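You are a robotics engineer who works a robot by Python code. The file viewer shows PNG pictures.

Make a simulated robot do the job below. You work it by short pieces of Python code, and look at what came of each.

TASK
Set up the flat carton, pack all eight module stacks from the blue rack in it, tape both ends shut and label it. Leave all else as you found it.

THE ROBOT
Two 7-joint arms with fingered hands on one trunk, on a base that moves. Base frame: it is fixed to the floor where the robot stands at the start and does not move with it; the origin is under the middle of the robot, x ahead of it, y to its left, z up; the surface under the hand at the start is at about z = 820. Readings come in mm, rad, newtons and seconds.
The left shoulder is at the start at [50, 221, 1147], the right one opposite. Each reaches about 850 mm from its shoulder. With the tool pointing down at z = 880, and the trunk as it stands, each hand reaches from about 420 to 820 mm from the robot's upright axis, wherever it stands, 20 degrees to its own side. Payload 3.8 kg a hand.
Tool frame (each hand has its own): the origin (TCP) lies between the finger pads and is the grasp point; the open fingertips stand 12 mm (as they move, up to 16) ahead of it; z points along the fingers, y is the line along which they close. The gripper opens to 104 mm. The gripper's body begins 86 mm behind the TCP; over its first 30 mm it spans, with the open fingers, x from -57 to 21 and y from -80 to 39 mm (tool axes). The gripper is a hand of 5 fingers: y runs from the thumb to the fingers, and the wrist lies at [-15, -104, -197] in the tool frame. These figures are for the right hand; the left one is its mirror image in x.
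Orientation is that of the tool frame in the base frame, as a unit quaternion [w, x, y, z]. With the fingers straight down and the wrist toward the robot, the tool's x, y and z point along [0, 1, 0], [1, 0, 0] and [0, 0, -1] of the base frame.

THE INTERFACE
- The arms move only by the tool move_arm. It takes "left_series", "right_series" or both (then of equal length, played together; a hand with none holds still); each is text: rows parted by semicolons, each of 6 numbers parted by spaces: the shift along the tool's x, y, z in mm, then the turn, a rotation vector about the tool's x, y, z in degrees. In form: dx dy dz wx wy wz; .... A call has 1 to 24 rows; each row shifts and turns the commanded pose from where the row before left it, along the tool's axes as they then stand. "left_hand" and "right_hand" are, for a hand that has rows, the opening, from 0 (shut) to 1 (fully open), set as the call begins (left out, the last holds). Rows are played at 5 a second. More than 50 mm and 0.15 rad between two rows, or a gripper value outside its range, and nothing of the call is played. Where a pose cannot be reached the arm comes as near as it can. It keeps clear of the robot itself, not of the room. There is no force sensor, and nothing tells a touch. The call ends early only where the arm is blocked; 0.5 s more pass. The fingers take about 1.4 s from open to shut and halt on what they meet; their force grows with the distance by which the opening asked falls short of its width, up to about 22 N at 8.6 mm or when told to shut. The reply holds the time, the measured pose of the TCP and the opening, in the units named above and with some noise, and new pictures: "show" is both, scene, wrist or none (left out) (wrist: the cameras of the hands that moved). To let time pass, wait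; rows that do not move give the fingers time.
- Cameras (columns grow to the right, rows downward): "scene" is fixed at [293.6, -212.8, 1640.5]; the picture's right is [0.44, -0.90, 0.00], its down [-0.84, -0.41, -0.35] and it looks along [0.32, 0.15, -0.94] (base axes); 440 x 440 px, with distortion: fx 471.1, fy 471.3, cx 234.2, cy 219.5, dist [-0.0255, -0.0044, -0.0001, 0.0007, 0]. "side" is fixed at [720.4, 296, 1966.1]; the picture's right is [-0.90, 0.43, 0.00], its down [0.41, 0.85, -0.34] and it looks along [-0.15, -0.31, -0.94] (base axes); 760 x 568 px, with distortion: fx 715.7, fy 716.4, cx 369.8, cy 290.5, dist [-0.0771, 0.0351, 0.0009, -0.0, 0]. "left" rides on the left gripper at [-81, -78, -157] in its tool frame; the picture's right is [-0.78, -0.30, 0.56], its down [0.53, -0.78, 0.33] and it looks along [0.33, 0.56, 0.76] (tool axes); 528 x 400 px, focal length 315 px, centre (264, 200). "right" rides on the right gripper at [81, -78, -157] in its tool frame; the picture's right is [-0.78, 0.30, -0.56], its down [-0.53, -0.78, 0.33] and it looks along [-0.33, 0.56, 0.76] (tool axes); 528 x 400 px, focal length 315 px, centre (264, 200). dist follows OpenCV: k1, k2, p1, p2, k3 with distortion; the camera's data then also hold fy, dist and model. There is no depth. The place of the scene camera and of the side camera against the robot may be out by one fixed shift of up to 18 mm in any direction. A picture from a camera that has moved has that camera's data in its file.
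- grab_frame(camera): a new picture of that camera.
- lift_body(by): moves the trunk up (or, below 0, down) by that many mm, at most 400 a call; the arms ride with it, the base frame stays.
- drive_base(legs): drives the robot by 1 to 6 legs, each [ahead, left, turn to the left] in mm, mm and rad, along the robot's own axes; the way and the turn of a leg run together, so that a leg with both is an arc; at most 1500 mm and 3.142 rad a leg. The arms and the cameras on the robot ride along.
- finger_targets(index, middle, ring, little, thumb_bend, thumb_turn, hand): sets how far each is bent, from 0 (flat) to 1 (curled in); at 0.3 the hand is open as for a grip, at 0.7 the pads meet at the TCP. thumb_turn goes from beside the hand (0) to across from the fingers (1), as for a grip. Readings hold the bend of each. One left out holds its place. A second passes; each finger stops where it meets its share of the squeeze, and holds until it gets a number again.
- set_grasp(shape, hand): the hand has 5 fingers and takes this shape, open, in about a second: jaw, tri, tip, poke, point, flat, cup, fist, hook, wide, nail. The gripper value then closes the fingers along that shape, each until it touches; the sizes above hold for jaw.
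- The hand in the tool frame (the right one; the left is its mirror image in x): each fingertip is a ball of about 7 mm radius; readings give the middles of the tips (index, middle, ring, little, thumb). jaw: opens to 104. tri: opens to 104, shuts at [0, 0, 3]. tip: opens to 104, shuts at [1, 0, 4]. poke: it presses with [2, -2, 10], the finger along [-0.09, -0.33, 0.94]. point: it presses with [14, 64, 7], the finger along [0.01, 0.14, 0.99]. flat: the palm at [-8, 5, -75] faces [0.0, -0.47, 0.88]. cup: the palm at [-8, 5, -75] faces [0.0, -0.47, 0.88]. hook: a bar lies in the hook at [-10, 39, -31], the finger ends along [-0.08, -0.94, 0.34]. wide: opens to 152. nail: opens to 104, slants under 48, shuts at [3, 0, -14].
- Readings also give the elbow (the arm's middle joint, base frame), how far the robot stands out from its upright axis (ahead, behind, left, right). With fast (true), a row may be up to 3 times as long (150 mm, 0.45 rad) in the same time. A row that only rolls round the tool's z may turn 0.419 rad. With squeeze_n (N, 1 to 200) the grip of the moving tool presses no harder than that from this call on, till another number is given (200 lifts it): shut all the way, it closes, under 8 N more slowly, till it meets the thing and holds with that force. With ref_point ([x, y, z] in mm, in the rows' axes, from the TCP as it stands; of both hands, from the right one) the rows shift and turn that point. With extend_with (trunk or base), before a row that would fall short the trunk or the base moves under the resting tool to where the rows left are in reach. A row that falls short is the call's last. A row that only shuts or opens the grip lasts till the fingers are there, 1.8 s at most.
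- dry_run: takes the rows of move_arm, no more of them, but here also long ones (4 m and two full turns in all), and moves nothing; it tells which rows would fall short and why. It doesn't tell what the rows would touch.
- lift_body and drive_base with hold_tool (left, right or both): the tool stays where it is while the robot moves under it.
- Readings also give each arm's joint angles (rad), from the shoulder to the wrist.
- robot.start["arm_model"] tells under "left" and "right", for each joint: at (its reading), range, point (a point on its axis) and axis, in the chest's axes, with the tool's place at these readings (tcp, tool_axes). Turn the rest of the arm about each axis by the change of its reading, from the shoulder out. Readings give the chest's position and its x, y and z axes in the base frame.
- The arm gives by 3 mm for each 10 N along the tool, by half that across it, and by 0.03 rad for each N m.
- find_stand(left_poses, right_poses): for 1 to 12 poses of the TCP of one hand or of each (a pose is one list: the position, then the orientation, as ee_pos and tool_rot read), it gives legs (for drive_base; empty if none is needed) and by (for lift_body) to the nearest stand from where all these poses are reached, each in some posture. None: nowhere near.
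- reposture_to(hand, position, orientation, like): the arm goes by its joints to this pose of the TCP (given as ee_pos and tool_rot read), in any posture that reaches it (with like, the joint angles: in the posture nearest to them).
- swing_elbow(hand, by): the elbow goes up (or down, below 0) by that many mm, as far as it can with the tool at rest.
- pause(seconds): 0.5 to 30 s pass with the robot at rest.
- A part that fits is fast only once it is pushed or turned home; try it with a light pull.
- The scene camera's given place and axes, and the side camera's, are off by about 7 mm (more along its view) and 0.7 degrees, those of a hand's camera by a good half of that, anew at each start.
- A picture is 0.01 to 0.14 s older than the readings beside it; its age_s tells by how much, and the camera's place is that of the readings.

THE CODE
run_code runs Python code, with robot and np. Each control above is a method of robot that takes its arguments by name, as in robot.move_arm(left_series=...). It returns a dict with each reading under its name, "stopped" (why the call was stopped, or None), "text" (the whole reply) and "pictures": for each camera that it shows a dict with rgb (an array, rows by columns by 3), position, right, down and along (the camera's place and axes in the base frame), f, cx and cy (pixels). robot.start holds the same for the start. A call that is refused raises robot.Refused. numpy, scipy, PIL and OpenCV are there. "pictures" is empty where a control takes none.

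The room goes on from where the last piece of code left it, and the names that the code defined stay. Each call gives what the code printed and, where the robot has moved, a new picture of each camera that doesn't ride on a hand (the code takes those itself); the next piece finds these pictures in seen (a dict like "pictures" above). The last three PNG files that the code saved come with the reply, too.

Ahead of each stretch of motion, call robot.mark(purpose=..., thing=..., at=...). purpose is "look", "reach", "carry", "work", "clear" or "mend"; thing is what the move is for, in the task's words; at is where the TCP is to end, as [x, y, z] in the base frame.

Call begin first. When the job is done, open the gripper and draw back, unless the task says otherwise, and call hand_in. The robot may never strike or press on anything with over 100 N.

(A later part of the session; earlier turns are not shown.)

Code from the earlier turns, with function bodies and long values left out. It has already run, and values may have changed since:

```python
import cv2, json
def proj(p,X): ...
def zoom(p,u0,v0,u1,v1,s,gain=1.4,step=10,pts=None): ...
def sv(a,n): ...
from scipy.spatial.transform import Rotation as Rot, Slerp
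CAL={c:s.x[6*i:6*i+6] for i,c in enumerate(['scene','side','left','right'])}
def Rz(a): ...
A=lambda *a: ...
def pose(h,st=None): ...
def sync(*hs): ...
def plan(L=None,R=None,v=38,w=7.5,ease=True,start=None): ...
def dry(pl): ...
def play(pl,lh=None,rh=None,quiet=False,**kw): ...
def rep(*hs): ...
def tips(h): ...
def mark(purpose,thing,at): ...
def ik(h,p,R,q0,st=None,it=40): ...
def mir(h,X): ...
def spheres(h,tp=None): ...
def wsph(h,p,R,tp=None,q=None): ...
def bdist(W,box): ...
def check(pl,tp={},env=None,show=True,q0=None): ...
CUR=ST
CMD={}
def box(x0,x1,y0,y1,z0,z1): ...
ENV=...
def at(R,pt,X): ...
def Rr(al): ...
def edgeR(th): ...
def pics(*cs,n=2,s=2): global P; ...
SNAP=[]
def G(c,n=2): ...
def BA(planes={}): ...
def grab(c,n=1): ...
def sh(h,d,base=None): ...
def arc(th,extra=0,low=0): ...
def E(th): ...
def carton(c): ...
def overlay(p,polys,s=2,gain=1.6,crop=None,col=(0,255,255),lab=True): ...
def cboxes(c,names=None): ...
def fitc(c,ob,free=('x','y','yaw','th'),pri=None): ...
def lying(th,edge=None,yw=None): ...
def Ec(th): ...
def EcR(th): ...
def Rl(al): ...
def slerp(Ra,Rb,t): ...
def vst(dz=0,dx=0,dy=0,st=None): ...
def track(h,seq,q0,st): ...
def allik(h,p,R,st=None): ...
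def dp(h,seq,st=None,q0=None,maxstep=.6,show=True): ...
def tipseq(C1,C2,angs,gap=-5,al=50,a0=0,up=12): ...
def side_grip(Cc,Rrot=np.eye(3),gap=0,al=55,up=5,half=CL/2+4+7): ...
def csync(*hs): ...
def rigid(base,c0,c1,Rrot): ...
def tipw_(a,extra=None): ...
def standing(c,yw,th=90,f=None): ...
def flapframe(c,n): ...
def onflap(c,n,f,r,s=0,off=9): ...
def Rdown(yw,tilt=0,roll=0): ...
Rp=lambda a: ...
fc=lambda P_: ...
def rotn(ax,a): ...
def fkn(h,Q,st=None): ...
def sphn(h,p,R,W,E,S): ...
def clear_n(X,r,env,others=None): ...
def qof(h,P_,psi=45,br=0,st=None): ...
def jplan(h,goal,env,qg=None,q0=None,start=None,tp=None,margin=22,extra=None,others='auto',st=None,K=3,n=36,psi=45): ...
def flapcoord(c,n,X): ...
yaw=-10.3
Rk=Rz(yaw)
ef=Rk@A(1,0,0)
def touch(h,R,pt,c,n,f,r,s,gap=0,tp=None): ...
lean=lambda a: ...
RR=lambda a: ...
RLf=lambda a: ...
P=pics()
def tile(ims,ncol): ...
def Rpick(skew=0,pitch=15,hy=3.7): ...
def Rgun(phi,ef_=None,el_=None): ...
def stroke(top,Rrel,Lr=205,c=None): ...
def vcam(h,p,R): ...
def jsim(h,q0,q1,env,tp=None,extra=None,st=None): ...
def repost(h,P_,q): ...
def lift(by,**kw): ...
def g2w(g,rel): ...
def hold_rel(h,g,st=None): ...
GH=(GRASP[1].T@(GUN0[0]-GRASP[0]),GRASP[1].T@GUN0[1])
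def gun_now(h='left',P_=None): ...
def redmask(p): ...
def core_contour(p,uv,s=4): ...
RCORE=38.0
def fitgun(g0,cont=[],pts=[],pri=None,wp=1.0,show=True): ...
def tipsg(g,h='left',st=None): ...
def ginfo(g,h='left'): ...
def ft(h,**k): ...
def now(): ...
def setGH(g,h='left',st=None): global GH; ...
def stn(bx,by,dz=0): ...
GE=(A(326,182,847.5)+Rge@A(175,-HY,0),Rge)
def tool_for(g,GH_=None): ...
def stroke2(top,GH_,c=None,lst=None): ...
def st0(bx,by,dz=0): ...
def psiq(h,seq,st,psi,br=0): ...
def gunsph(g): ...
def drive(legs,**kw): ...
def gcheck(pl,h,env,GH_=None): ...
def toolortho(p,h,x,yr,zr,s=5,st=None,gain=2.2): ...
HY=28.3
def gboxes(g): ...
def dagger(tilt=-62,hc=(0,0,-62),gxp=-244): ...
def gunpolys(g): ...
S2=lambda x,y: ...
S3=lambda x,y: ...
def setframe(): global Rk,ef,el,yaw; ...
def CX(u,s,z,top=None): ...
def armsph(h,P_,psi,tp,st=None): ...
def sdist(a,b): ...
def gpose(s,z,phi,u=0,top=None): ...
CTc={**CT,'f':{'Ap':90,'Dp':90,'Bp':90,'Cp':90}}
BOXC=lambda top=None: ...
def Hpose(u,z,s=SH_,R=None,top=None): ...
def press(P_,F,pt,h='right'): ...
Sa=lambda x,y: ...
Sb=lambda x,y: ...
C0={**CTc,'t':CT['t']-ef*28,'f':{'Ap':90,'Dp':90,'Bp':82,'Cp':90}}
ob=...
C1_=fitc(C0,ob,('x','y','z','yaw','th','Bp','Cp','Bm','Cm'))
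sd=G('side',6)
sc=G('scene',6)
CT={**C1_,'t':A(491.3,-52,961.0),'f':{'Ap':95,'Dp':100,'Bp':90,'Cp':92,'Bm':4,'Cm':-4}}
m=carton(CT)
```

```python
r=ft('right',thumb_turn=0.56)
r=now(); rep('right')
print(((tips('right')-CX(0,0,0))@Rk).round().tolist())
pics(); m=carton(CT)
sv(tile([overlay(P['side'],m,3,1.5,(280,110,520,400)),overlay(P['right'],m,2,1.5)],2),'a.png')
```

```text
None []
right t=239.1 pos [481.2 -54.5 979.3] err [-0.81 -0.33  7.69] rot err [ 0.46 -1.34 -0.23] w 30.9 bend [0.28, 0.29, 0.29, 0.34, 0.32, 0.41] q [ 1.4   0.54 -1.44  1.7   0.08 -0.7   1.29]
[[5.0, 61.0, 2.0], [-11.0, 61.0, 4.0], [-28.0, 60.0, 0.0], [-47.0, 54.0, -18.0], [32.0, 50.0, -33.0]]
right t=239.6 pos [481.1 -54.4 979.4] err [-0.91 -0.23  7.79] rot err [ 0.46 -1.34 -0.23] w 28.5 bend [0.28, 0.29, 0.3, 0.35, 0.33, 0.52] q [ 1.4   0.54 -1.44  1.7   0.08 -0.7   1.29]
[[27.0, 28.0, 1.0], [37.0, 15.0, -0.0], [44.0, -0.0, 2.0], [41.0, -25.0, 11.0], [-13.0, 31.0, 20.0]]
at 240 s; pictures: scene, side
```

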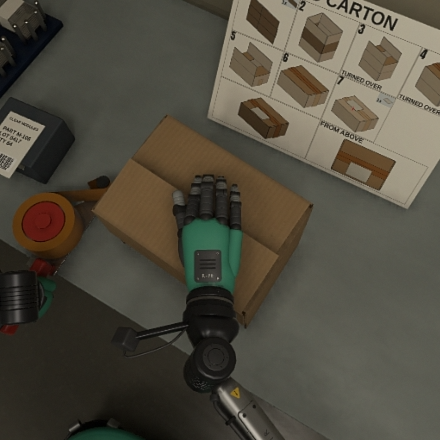

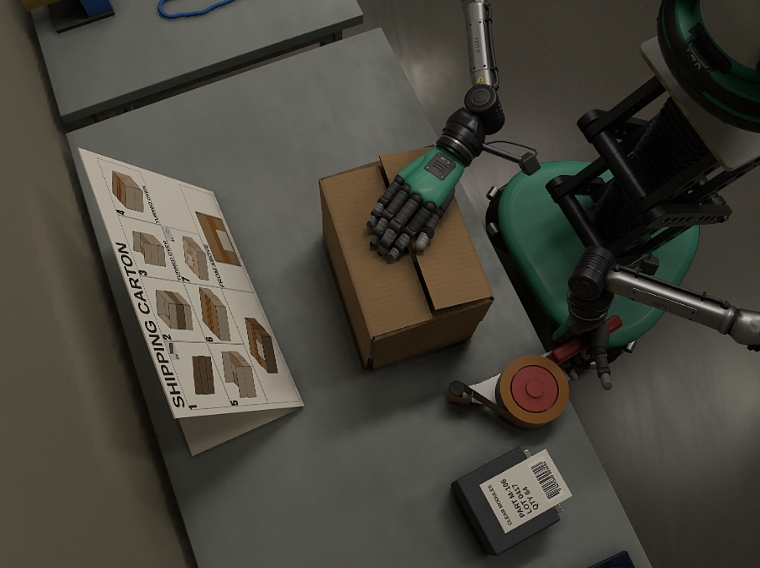

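View /workdir/runs/start0/a.png

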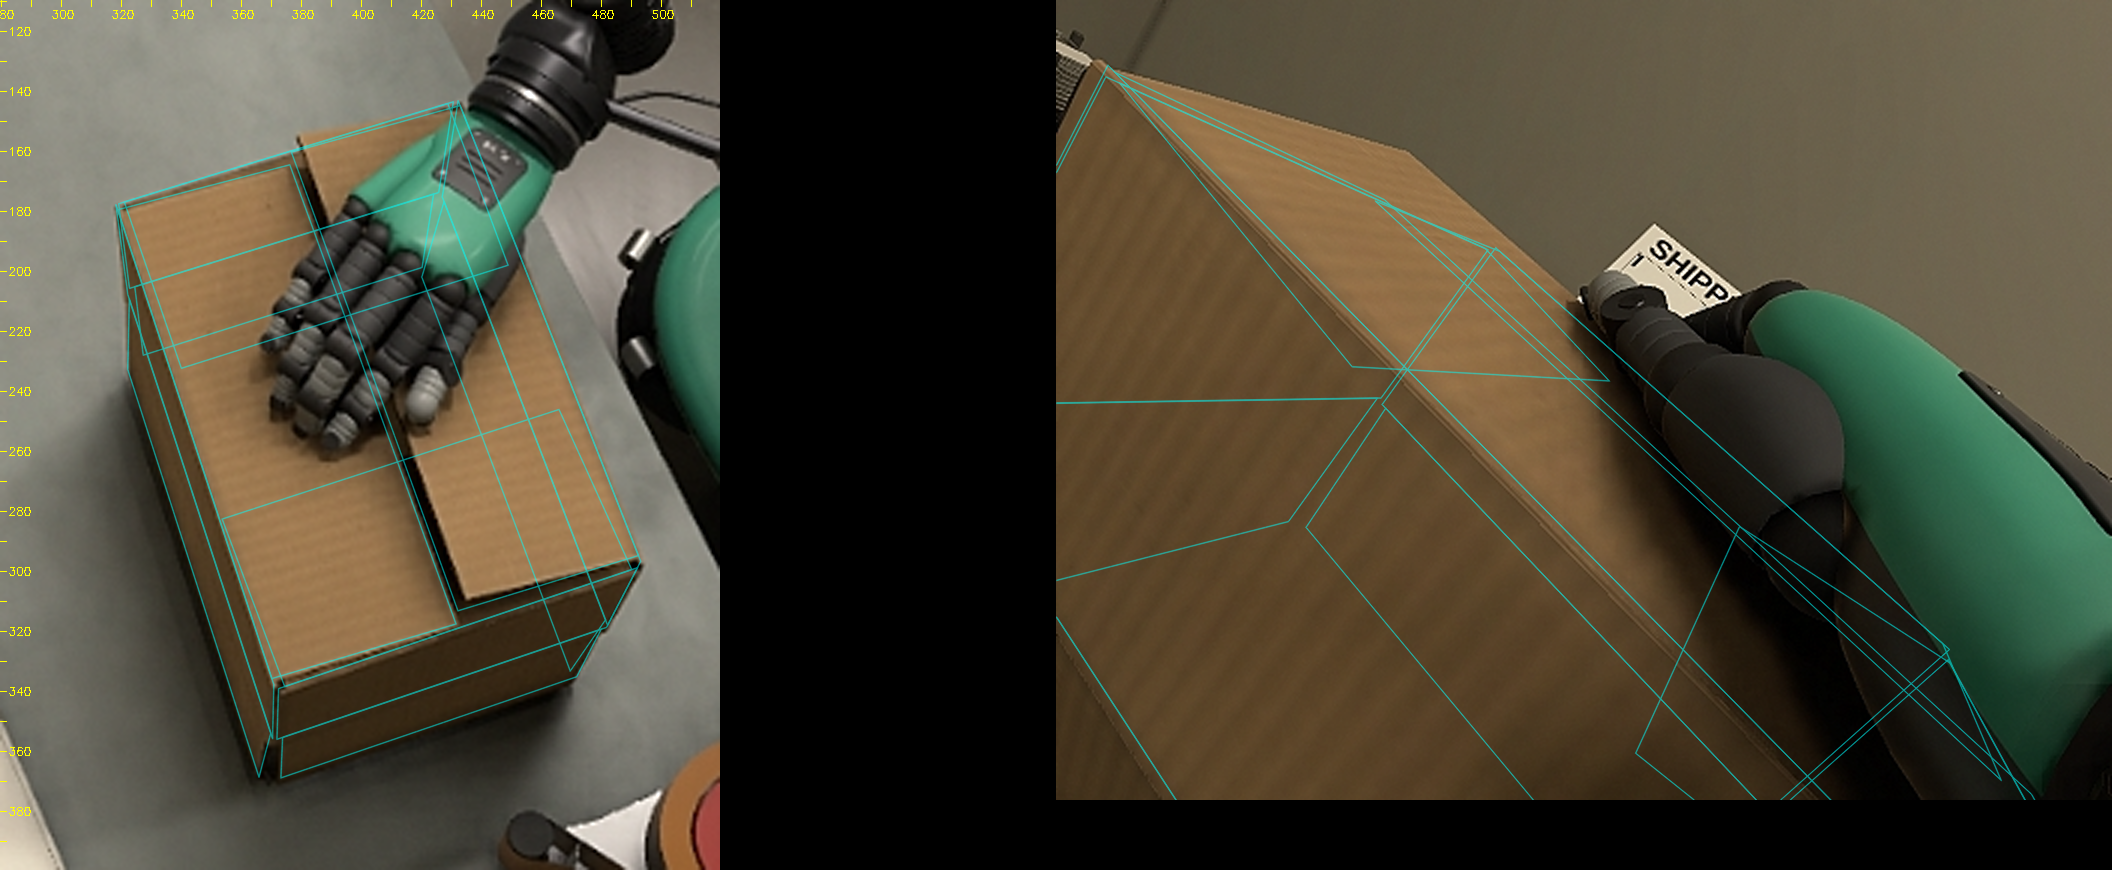

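```python
r=ft('right',thumb_turn=0.70,index=.26,middle=.26,ring=.27,little=.27)
r=now(); rep('right')
print(((tips('right')-CX(0,0,0))@Rk).round().tolist())
pics(); m=carton(CT)
sv(tile([overlay(P['side'],m,3,1.5,(280,110,520,400)),overlay(P['right'],m,2,1.5)],2),'b.png')
```

```text
None []
right t=240.6 pos [482.4 -55.3 976.6] err [ 0.39 -1.13  4.99] rot err [ 0.34 -0.84 -0.23] w 24.6 bend [0.26, 0.24, 0.27, 0.27, 0.33, 0.57] q [ 1.4   0.54 -1.44  1.7   0.09 -0.7   1.29]
[[7.0, 66.0, -0.0], [-12.0, 69.0, 2.0], [-28.0, 64.0, -1.0], [-48.0, 58.0, -21.0], [26.0, 51.0, -32.0]]
right t=241.2 pos [482.6 -55.1 976.7] err [ 0.59 -0.93  5.09] rot err [ 0.3  -0.82 -0.17] w 24.3 bend [0.25, 0.25, 0.28, 0.27, 0.33, 0.54] q [ 1.4   0.54 -1.44  1.7   0.09 -0.7   1.29]
[[29.0, 31.0, 3.0], [41.0, 18.0, 2.0], [46.0, -0.0, 2.0], [45.0, -25.0, 14.0], [-8.0, 28.0, 18.0]]
at 241 s; pictures: scene, side
```

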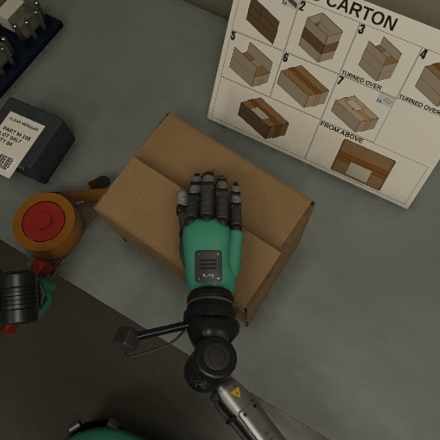

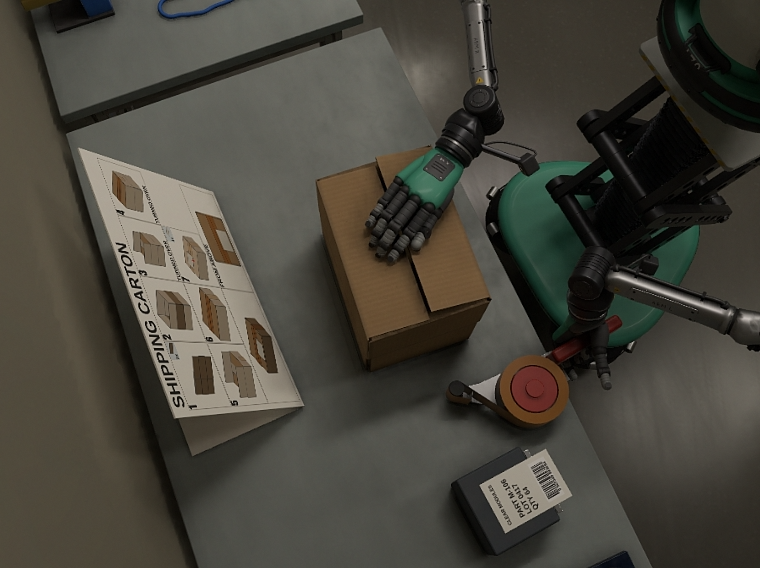

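View /workdir/runs/start0/b.png

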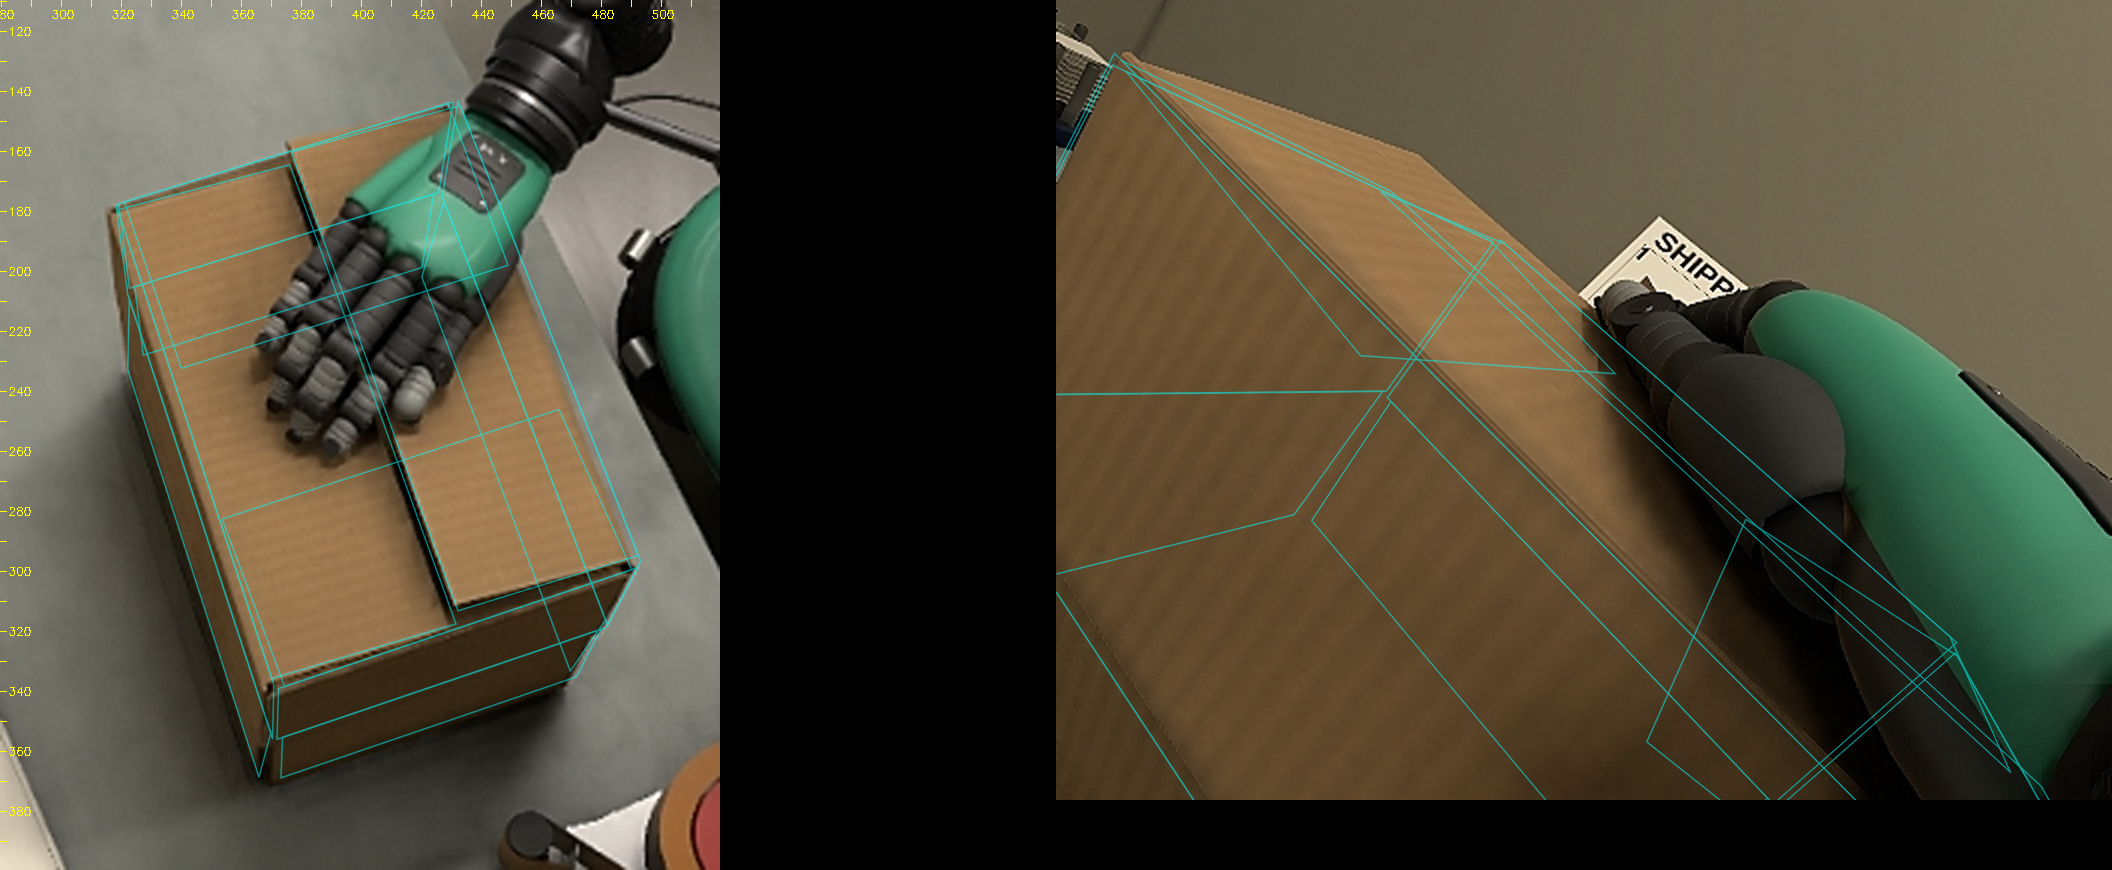

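```python
def core_contour(p,uv,s=4):
    a=cv2.resize(p['rgb'].astype(np.float32),None,fx=s,fy=s,interpolation=cv2.INTER_CUBIC); a=cv2.GaussianBlur(a,(0,0),2)
    m=(((a[...,1]-a[...,2])<.17*a[...,0])&(a[...,0]>1.55*a[...,1])&(a[...,0]>12)).astype(np.uint8); m=cv2.morphologyEx(m,cv2.MORPH_OPEN,np.ones((9,9),np.uint8))
    n,l=cv2.connectedComponents(m); k=l[int(uv[1]*s),int(uv[0]*s)]; assert k>0
    c=max(cv2.findContours((l==k).astype(np.uint8),cv2.RETR_EXTERNAL,cv2.CHAIN_APPROX_NONE)[0],key=len)[:,0]
    return (c[::max(1,len(c)//60)]+.5)/s-.5
sd=G('side',6); sc=G('scene',6)
sv(tile([zoom(sd,435,300,635,440,6,2.0),zoom(sc,0,160,120,340,5,2.0)],2),'a.png')
rep('left'); print(np.array(CUR['left_fingertips']).round().tolist())
```

```text
left t=241.2 pos [259.9 240.8 814.7] err [-0.98  0.93 -1.28] rot err [0.02 0.36 0.07] w 55.0 bend [0.9, 0.98, 0.96, 0.65, 0.0, 1.0] q [ 1.45  1.01 -1.69  1.91  1.04 -1.64 -0.67]
[[-4.0, -17.0, -38.0], [9.0, -12.0, -54.0], [23.0, -17.0, -56.0], [42.0, 14.0, -10.0], [28.0, -74.0, -14.0]]
at 241 s; pictures: none, as the robot has not moved
```

View /workdir/runs/start0/a.png

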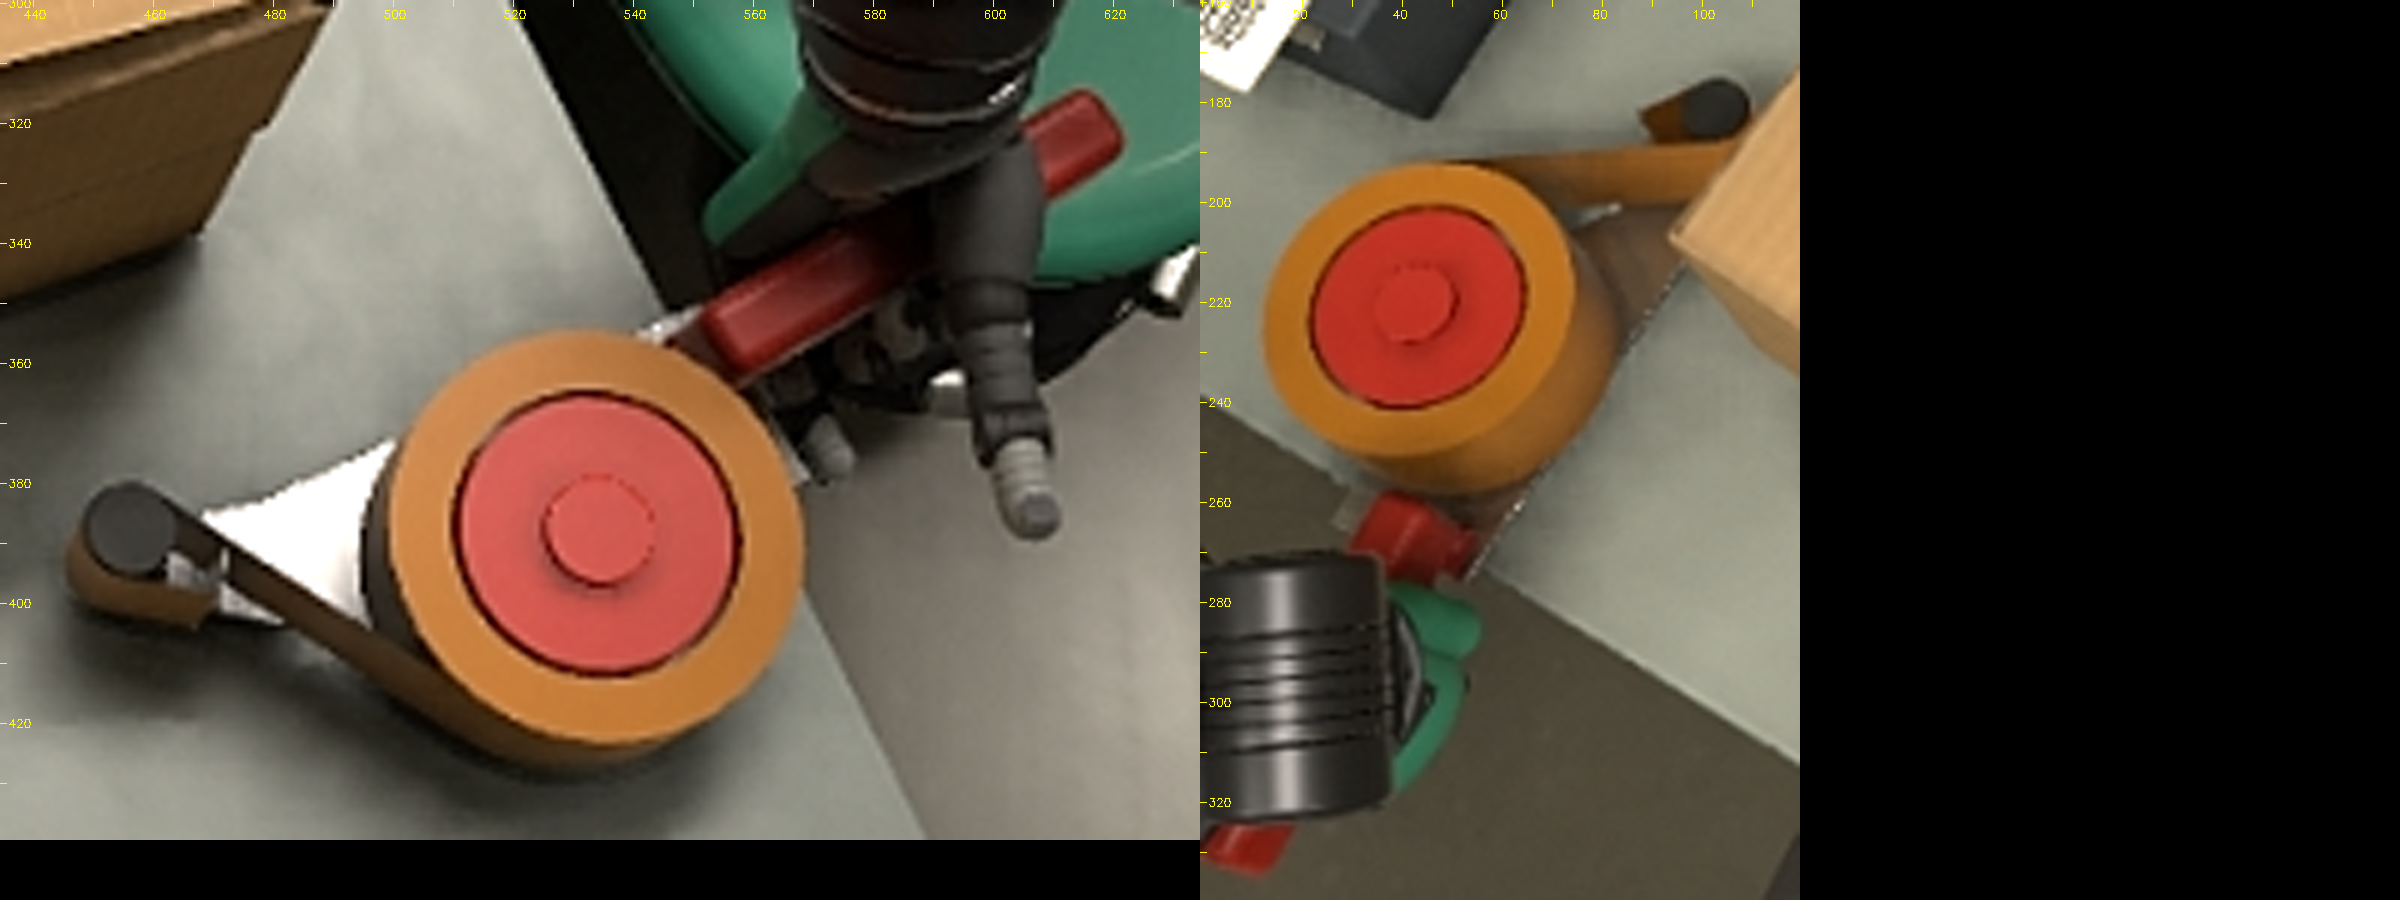

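```python
print(CAL['side'],CAL['scene'])
t=np.linspace(0,2*np.pi,360); Cc=np.stack([-106.7+RCORE*np.cos(t),58.3+RCORE*np.sin(t),np.full(360,24.)],1)
for k,uv in (('side',(530,382)),('scene',(48,220))):
    p=SNAP[54][1][k]; c=core_contour(p,uv); pr=proj(p,Cc@GE[1].T+GE[0]); e1=cv2.fitEllipse(c.astype(np.float32)); e2=cv2.fitEllipse(pr.astype(np.float32)); print(k,np.array(e1[0])-e2[0],e1[1],e2[1])
p=SNAP[51][1]['side']; st=SNAP[51][0]; print(st['left_ee_pos'])
```

```text
[ 0.96  4.09  1.27  0.72 -0.35 -0.13] [-4.18  6.99  9.79  0.19  0.67 -0.05]
side [ 1.21 -2.66] (45.198177337646484, 48.21133041381836) (46.8088493347168, 50.04399490356445)
scene [-1.24  1.68] (36.65178680419922, 42.98030471801758) (39.163482666015625, 45.62371826171875)
[567.0, 224.9, 965.4]
at 241 s; pictures: none, as the robot has not moved
```

```python
RCORE=36.7
gW=fitgun(GE,[(sd,core_contour(sd,(534,388))),(sc,core_contour(sc,(43,220)))],[(sd,'roller',456.2,387.5),(sc,'roller',102.6,181),(sd,'knob',534,387.6),(sc,'knob',42.6,220),(sc,'btip',88,183),(sd,A(-297,HY,13),617.5,319.5),(sc,A(-168,HY,13),39.5,259)])
setGH(gW); ginfo(gW); GHd=GH
CT['t']=CT['t']+ef*4.5; CT['f'].update(Bm=1,Cm=-1)
envc={**ENV,'carton':BOXC()}; envc.pop('gun')
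bx,by=CUR['chest position'][:2]; envb={**envc,'chest':box(bx-120,bx+115,by-150,by+150,880,1450)}
tpW=np.array(CUR['left_fingertips'])
def gsph_tool():
    return gunsph((GH[0],GH[1]))
STG=tool_for(gpose(190,85,88)); UP=(CMD['left'][0]+A(0,0,50),CMD['left'][1])
q0=check(plan([UP]),env=envc)['left'][-1]
qg,mg=qof('left',STG,25,0); print(qg,mg,STG[0])
wp=jplan('left',STG,envb,qg=qg,start=UP,q0=q0,tp=tpW,margin=35,extra=gsph_tool())
pl=plan([UP]+wp,v=[20]+[40]*len(wp),w=7); qs=check(pl,env=envb); gcheck(pl,'left',envb); print(dry(pl))
print([gun_now('left',w)[0].round().tolist() for w in wp]); print([w[0].round().tolist() for w in wp]); print(np.array(qs['left'])[::4].round(2))
```

```text
gun fit cost 11.98 roller [498.9 158.8 853. ] turn (gun axes) [-3.6  0.4  5.5]
handle front [ 74. -10. -63.] butt [-55.  -4. -74.] gx [ 1.   -0.04  0.08] gy [-0.09 -0.41  0.91] gz [-0.   -0.91 -0.41]
tips in gun frame [[-243.0, 63.0, -4.0], [-231.0, 45.0, -2.0], [-218.0, 44.0, 3.0], [-196.0, 72.0, -44.0], [-206.0, 106.0, 38.0]]
left 2 rows, ik err 0.0 q [ 1.58  1.05 -1.7   1.98  1.14 -1.71 -0.68] {'table': (23, 'tip', 0)}
hand-hand 100 at row 1
[ 1.47  0.48 -0.39  1.21  1.3  -0.92  1.16] 0.7584946606231895 [ 545.87   49.02 1340.95]
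jplan left len 590 mm 174 deg clear short by 1 min 26 qg [ 1.47  0.48 -0.39  1.21  1.3  -0.92  1.16]
left 29 rows, ik err 0.2 q [ 1.69  0.72 -0.91  1.21  1.7  -0.65  1.18] {'table': (18, 'finger', 0)}
hand-hand 101 at row 2
gun clearance {'table': (15, 0), 'disp': (22, 3)}
every row is in reach
[[543.0, 200.0, 998.0], [558.0, 268.0, 1055.0], [549.0, 319.0, 1078.0], [531.0, 331.0, 1078.0], [515.0, 300.0, 1073.0], [509.0, 231.0, 1077.0], [523.0, 135.0, 1101.0]]
[[296.0, 195.0, 931.0], [332.0, 164.0, 997.0], [370.0, 137.0, 1063.0], [412.0, 111.0, 1130.0], [456.0, 86.0, 1200.0], [501.0, 65.0, 1272.0], [546.0, 49.0, 1341.0]]
[[ 1.48  1.03 -1.69  1.94  1.06 -1.66 -0.67]
 [ 1.64  1.04 -1.6   1.9   1.33 -1.7  -0.6 ]
 [ 1.69  0.98 -1.41  1.67  1.6  -1.67 -0.42]
 [ 1.68  0.94 -1.21  1.46  1.77 -1.62 -0.21]
 [ 1.65  0.89 -1.02  1.31  1.86 -1.5   0.05]
 [ 1.62  0.83 -0.89  1.24  1.89 -1.28  0.36]
 [ 1.63  0.78 -0.85  1.22  1.85 -0.98  0.74]
 [ 1.69  0.72 -0.91  1.21  1.7  -0.65  1.18]]
at 241 s; pictures: scene, side
```

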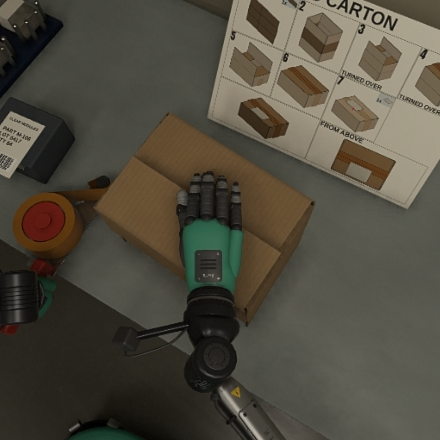

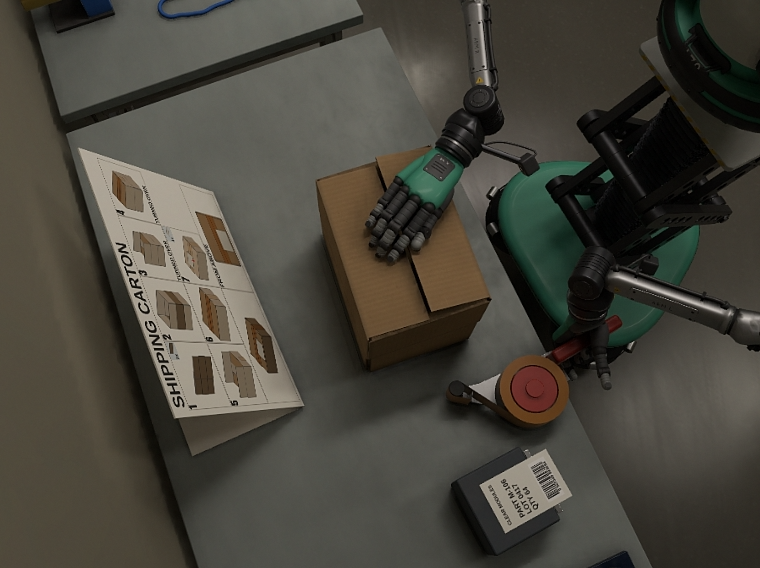

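```python
mark('carry','tape gun',STG[0])
r=play(pl); print(np.array(CUR['left_fingertips']).round().tolist(),CUR['left_elbow'])
pics(); gp=gunpolys(gun_now())
sv(tile([overlay(P['scene'],gp,3,1.7,(0,0,300,260)),overlay(P['side'],gp,3,1.7,(330,200,630,480)),overlay(P['right'],gp,2,1.5),overlay(P['left'],gp,2,1.5)],2),'b.png')
```

```text
left t=248.3 pos [ 547.1   48.2 1340.6] err [ 1.23 -0.82 -0.35] rot err [ 0.56 -0.67  0.15] w 71.9 bend [0.98, 0.98, 0.97, 0.65, 0.0, 1.0] q [ 1.77  0.75 -1.07  1.21  1.82 -0.58  1.15]
[[-6.0, -8.0, -55.0], [10.0, -12.0, -54.0], [23.0, -17.0, -57.0], [43.0, 14.0, -10.0], [42.0, -70.0, -18.0]] [117.6, 295.9, 1176.5]
at 248 s; pictures: scene, side
```

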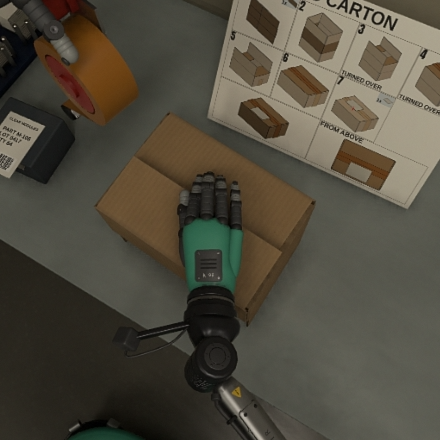

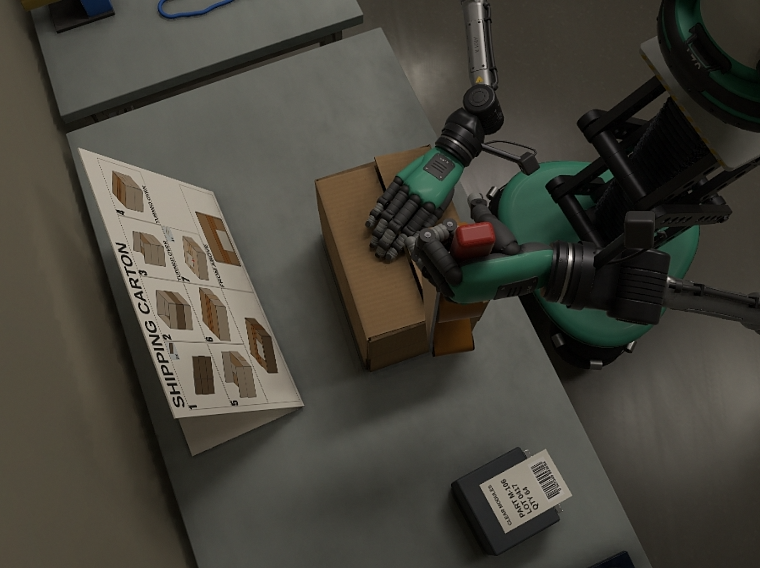

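View /workdir/runs/start0/b.png

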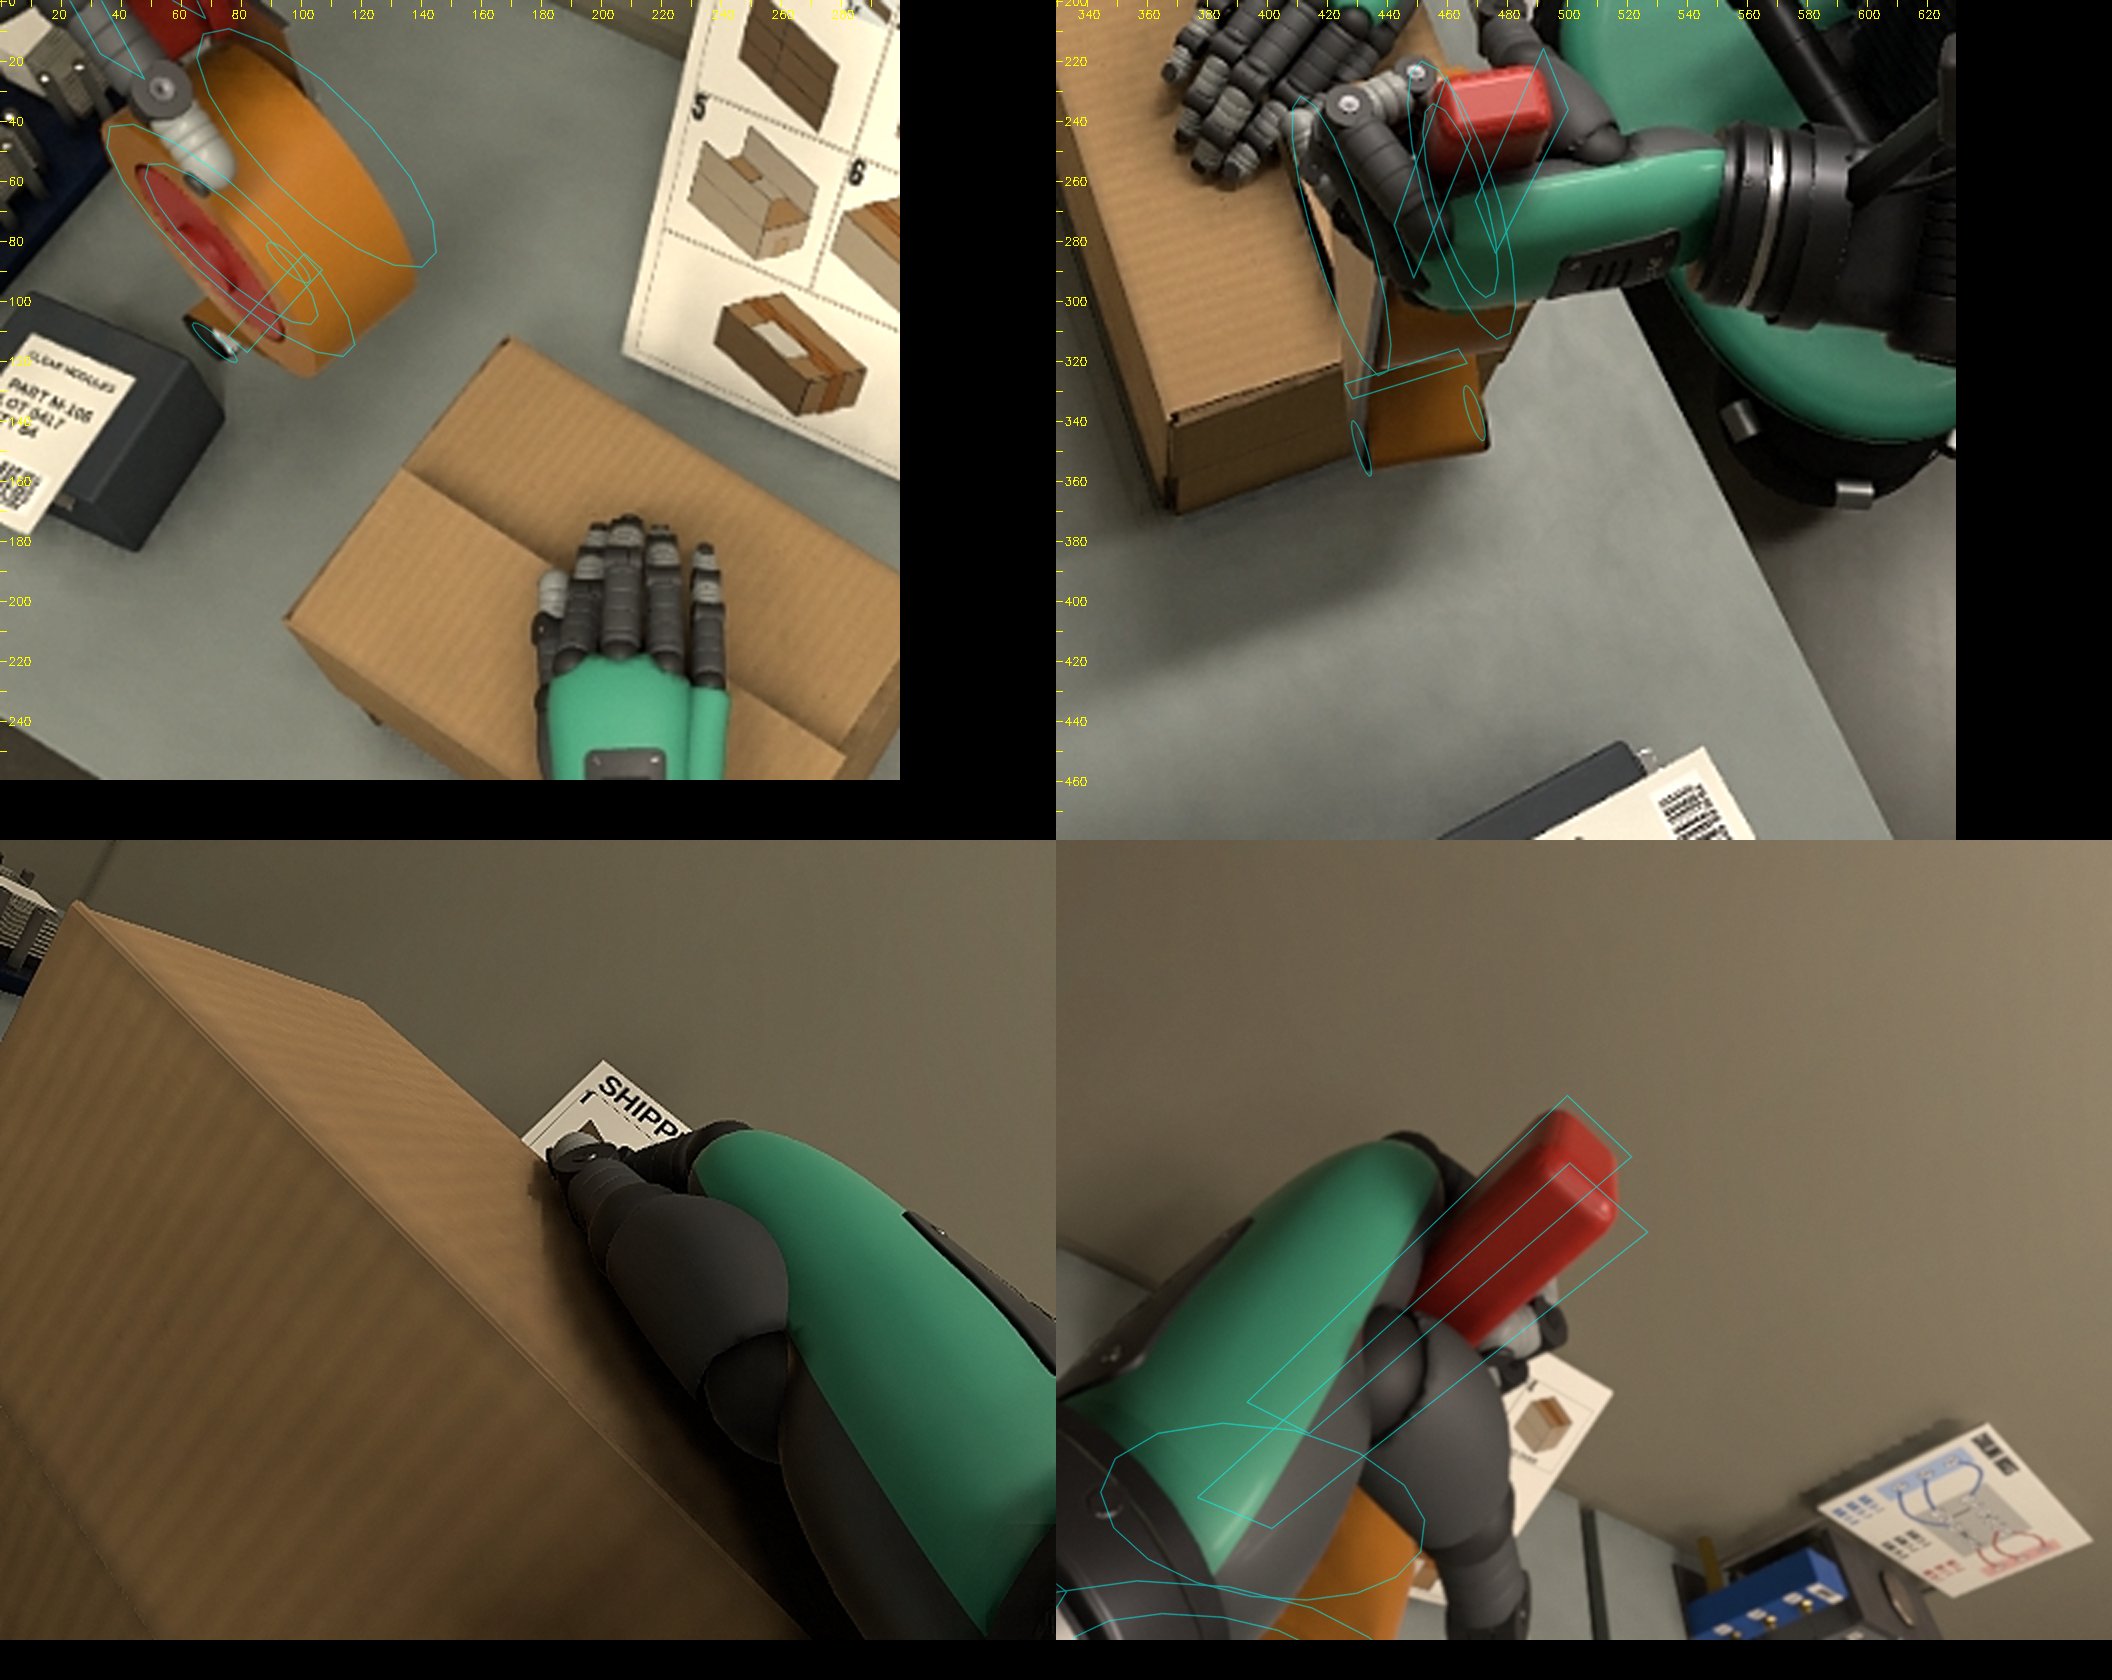

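```python
sd=G('side',6); sc=G('scene',6); pl_=G('left',4)
sv(tile([zoom(sc,25,0,145,135,6,2.0),zoom(sd,400,205,510,370,5,2.2),zoom(pl_,170,120,300,260,5,2.0)],3),'b.png')
```

```text
at 248 s; pictures: none, as the robot has not moved
```

View /workdir/runs/start0/b.png

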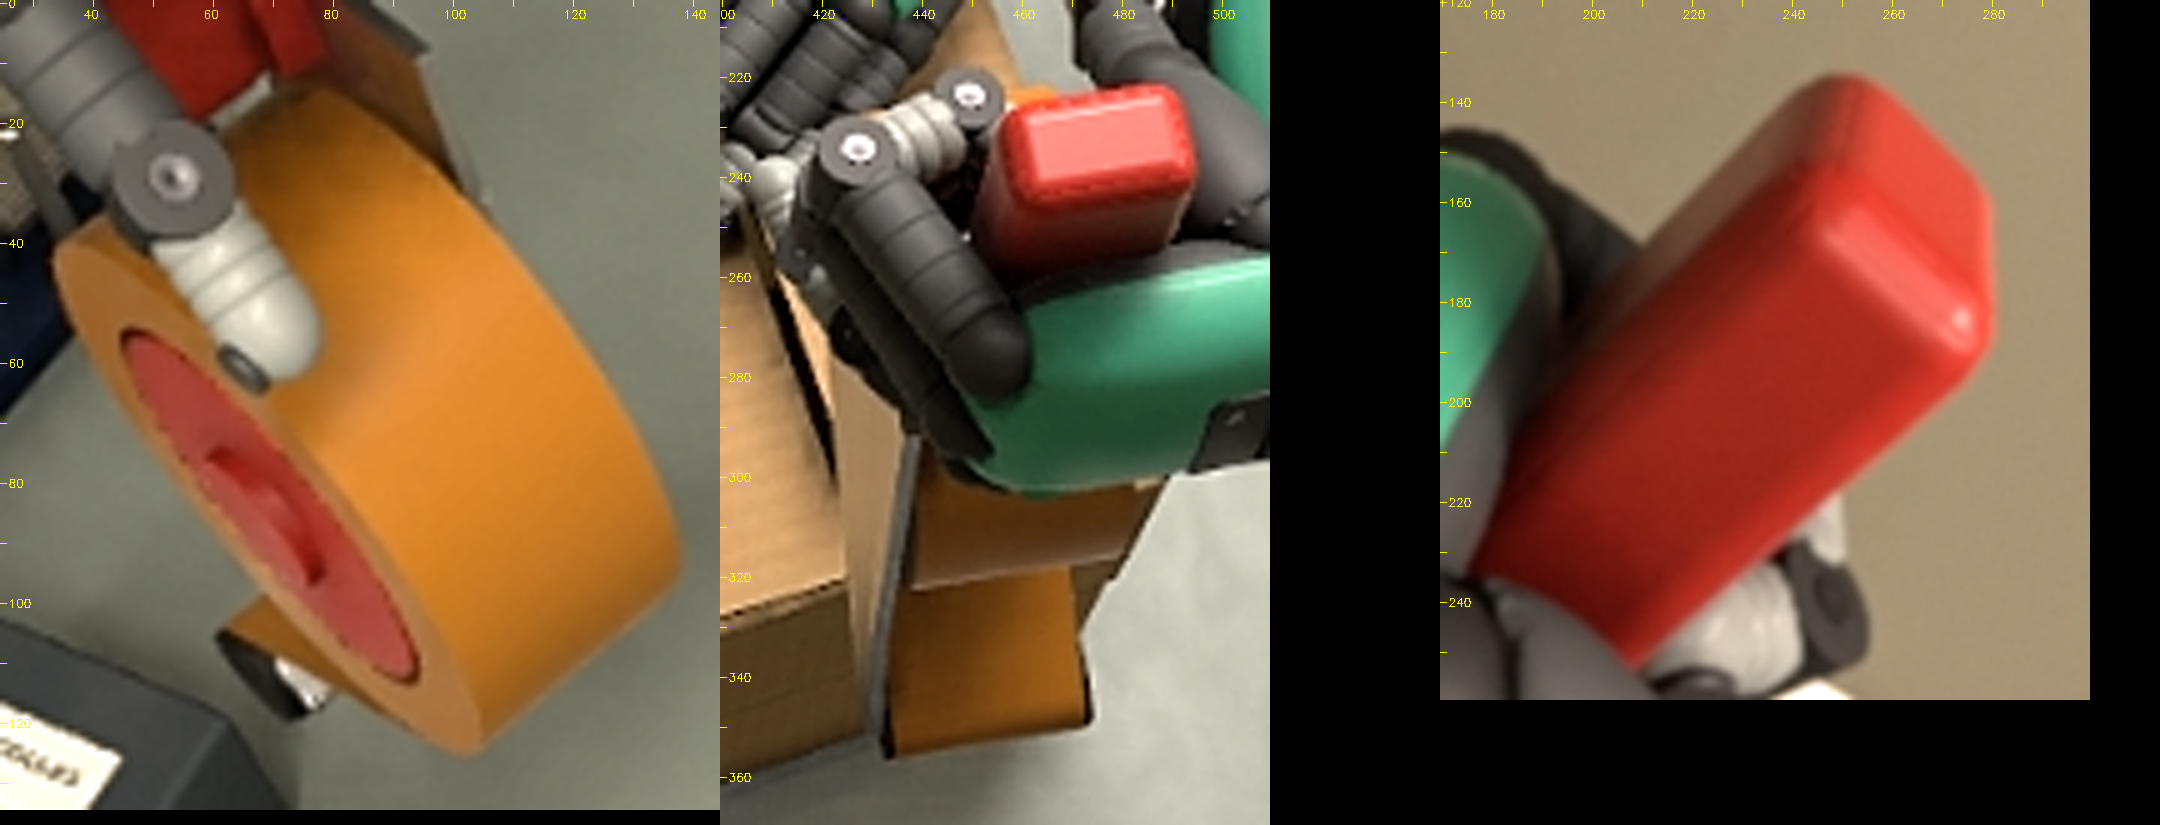

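```python
g=fitgun(gun_now(),[(sc,core_contour(sc,(55,70)))],[(sc,'roller',68,112),(sd,A(2.3,-11.8,-26),433.3,356),(sd,A(2.3,-11.8,26),474,348.7),(sd,A(-297,HY,-2),476.5,232.3),(sd,A(-297,HY+6,9),488.5,225),(sd,A(-297,HY+6,-13),461,229),(sd,A(-297,HY-6,9),491,236),(sd,A(-297,HY-6,-13),463.5,239.5)])
setGH(g); ginfo(g); tpW=np.array(CUR['left_fingertips']); BUTT0=pl_['rgb'].copy()
gp=gunpolys(g)
sv(tile([overlay(sc,gp,6,2.0,(25,0,145,135)),overlay(sd,gp,5,2.2,(400,205,510,370)),overlay(pl_,gp,5,2.0,(170,120,300,260))],3),'gun_fit.png')
print('right now',((tips('right')-CX(0,0,0))@Rk).round().tolist())
tpH=np.array(CUR['right_fingertips']); PR=pose('right')
starts=[gpose(-147,-48,98),gpose(-145,0,96),gpose(-125,14,92),gpose(-85,12,90)]
for dt in (0,-5,-9):
    piv=tips('right')[1]; Rr_=Rot.from_rotvec(-Rz(yaw+35)[:,1]*np.radians(dt)).as_matrix(); H=(piv+Rr_@(PR[0]-piv),Rr_@PR[1])
    Wr,Nr=armsph('right',H,80,tpH)
    for ps in (35,60):
        o=[]
        for g_ in starts:
            W,N=armsph('left',tool_for(g_),ps,tpW); d,i,j=sdist(Wr,W); o.append((round(d),Nr[i],N[j],round(sdist(Wr,gunsph(g_))[0])))
        print(dt,np.degrees(np.arccos(-H[1][2,2])).round(),ps,o)
print(psiq('left',[tool_for(g_) for g_ in starts],CUR,45))
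```

```text
gun fit cost 7.26 roller [ 525.3  137.1 1101. ] turn (gun axes) [ 8.8 -1.8  0.2]
handle front [ 74. -10. -64.] butt [-54.  -1. -74.] gx [ 0.99 -0.07  0.07] gy [-0.1  -0.54  0.83] gz [-0.02 -0.84 -0.55]
tips in gun frame [[-247.0, 44.0, -6.0], [-231.0, 46.0, -3.0], [-218.0, 45.0, 2.0], [-197.0, 65.0, -50.0], [-192.0, 104.0, 25.0]]
right now [[25.0, 27.0, 1.0], [38.0, 17.0, 2.0], [41.0, 1.0, 2.0], [41.0, -23.0, 14.0], [-11.0, 25.0, 17.0]]
0 40.0 35 [(20, 'wrist', 'forearm', 68), (51, 'wrist', 'forearm', 50), (56, 'cam', 'forearm', 31), (64, 'cam', 'forearm', -1)]
0 40.0 60 [(31, 'wrist', 'forearm', 68), (63, 'cam', 'forearm', 50), (77, 'cam', 'forearm', 31), (93, 'cam', 'forearm', -1)]
-5 35.0 35 [(2, 'wrist', 'forearm', 72), (35, 'wrist', 'forearm', 52), (47, 'cam', 'forearm', 33), (51, 'cam', 'forearm', 0)]
-5 35.0 60 [(12, 'wrist', 'forearm', 72), (50, 'wrist', 'forearm', 52), (63, 'cam', 'forearm', 33), (79, 'cam', 'forearm', 0)]
-9 31.0 35 [(-10, 'wrist', 'forearm', 71), (24, 'wrist', 'forearm', 55), (39, 'cam', 'forearm', 34), (43, 'cam', 'forearm', 2)]
-9 31.0 60 [(-3, 'wrist', 'wrist', 71), (35, 'wrist', 'forearm', 55), (52, 'cam', 'forearm', 34), (67, 'cam', 'forearm', 2)]
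[(0.18, [-0.0, -0.8, 1.9]), (0.17, [0.0, -0.9, 1.9]), (0.25, [0.1, -0.9, 1.9]), (0.38, [0.2, -0.9, 1.9])]
at 248 s; pictures: none, as the robot has not moved
```

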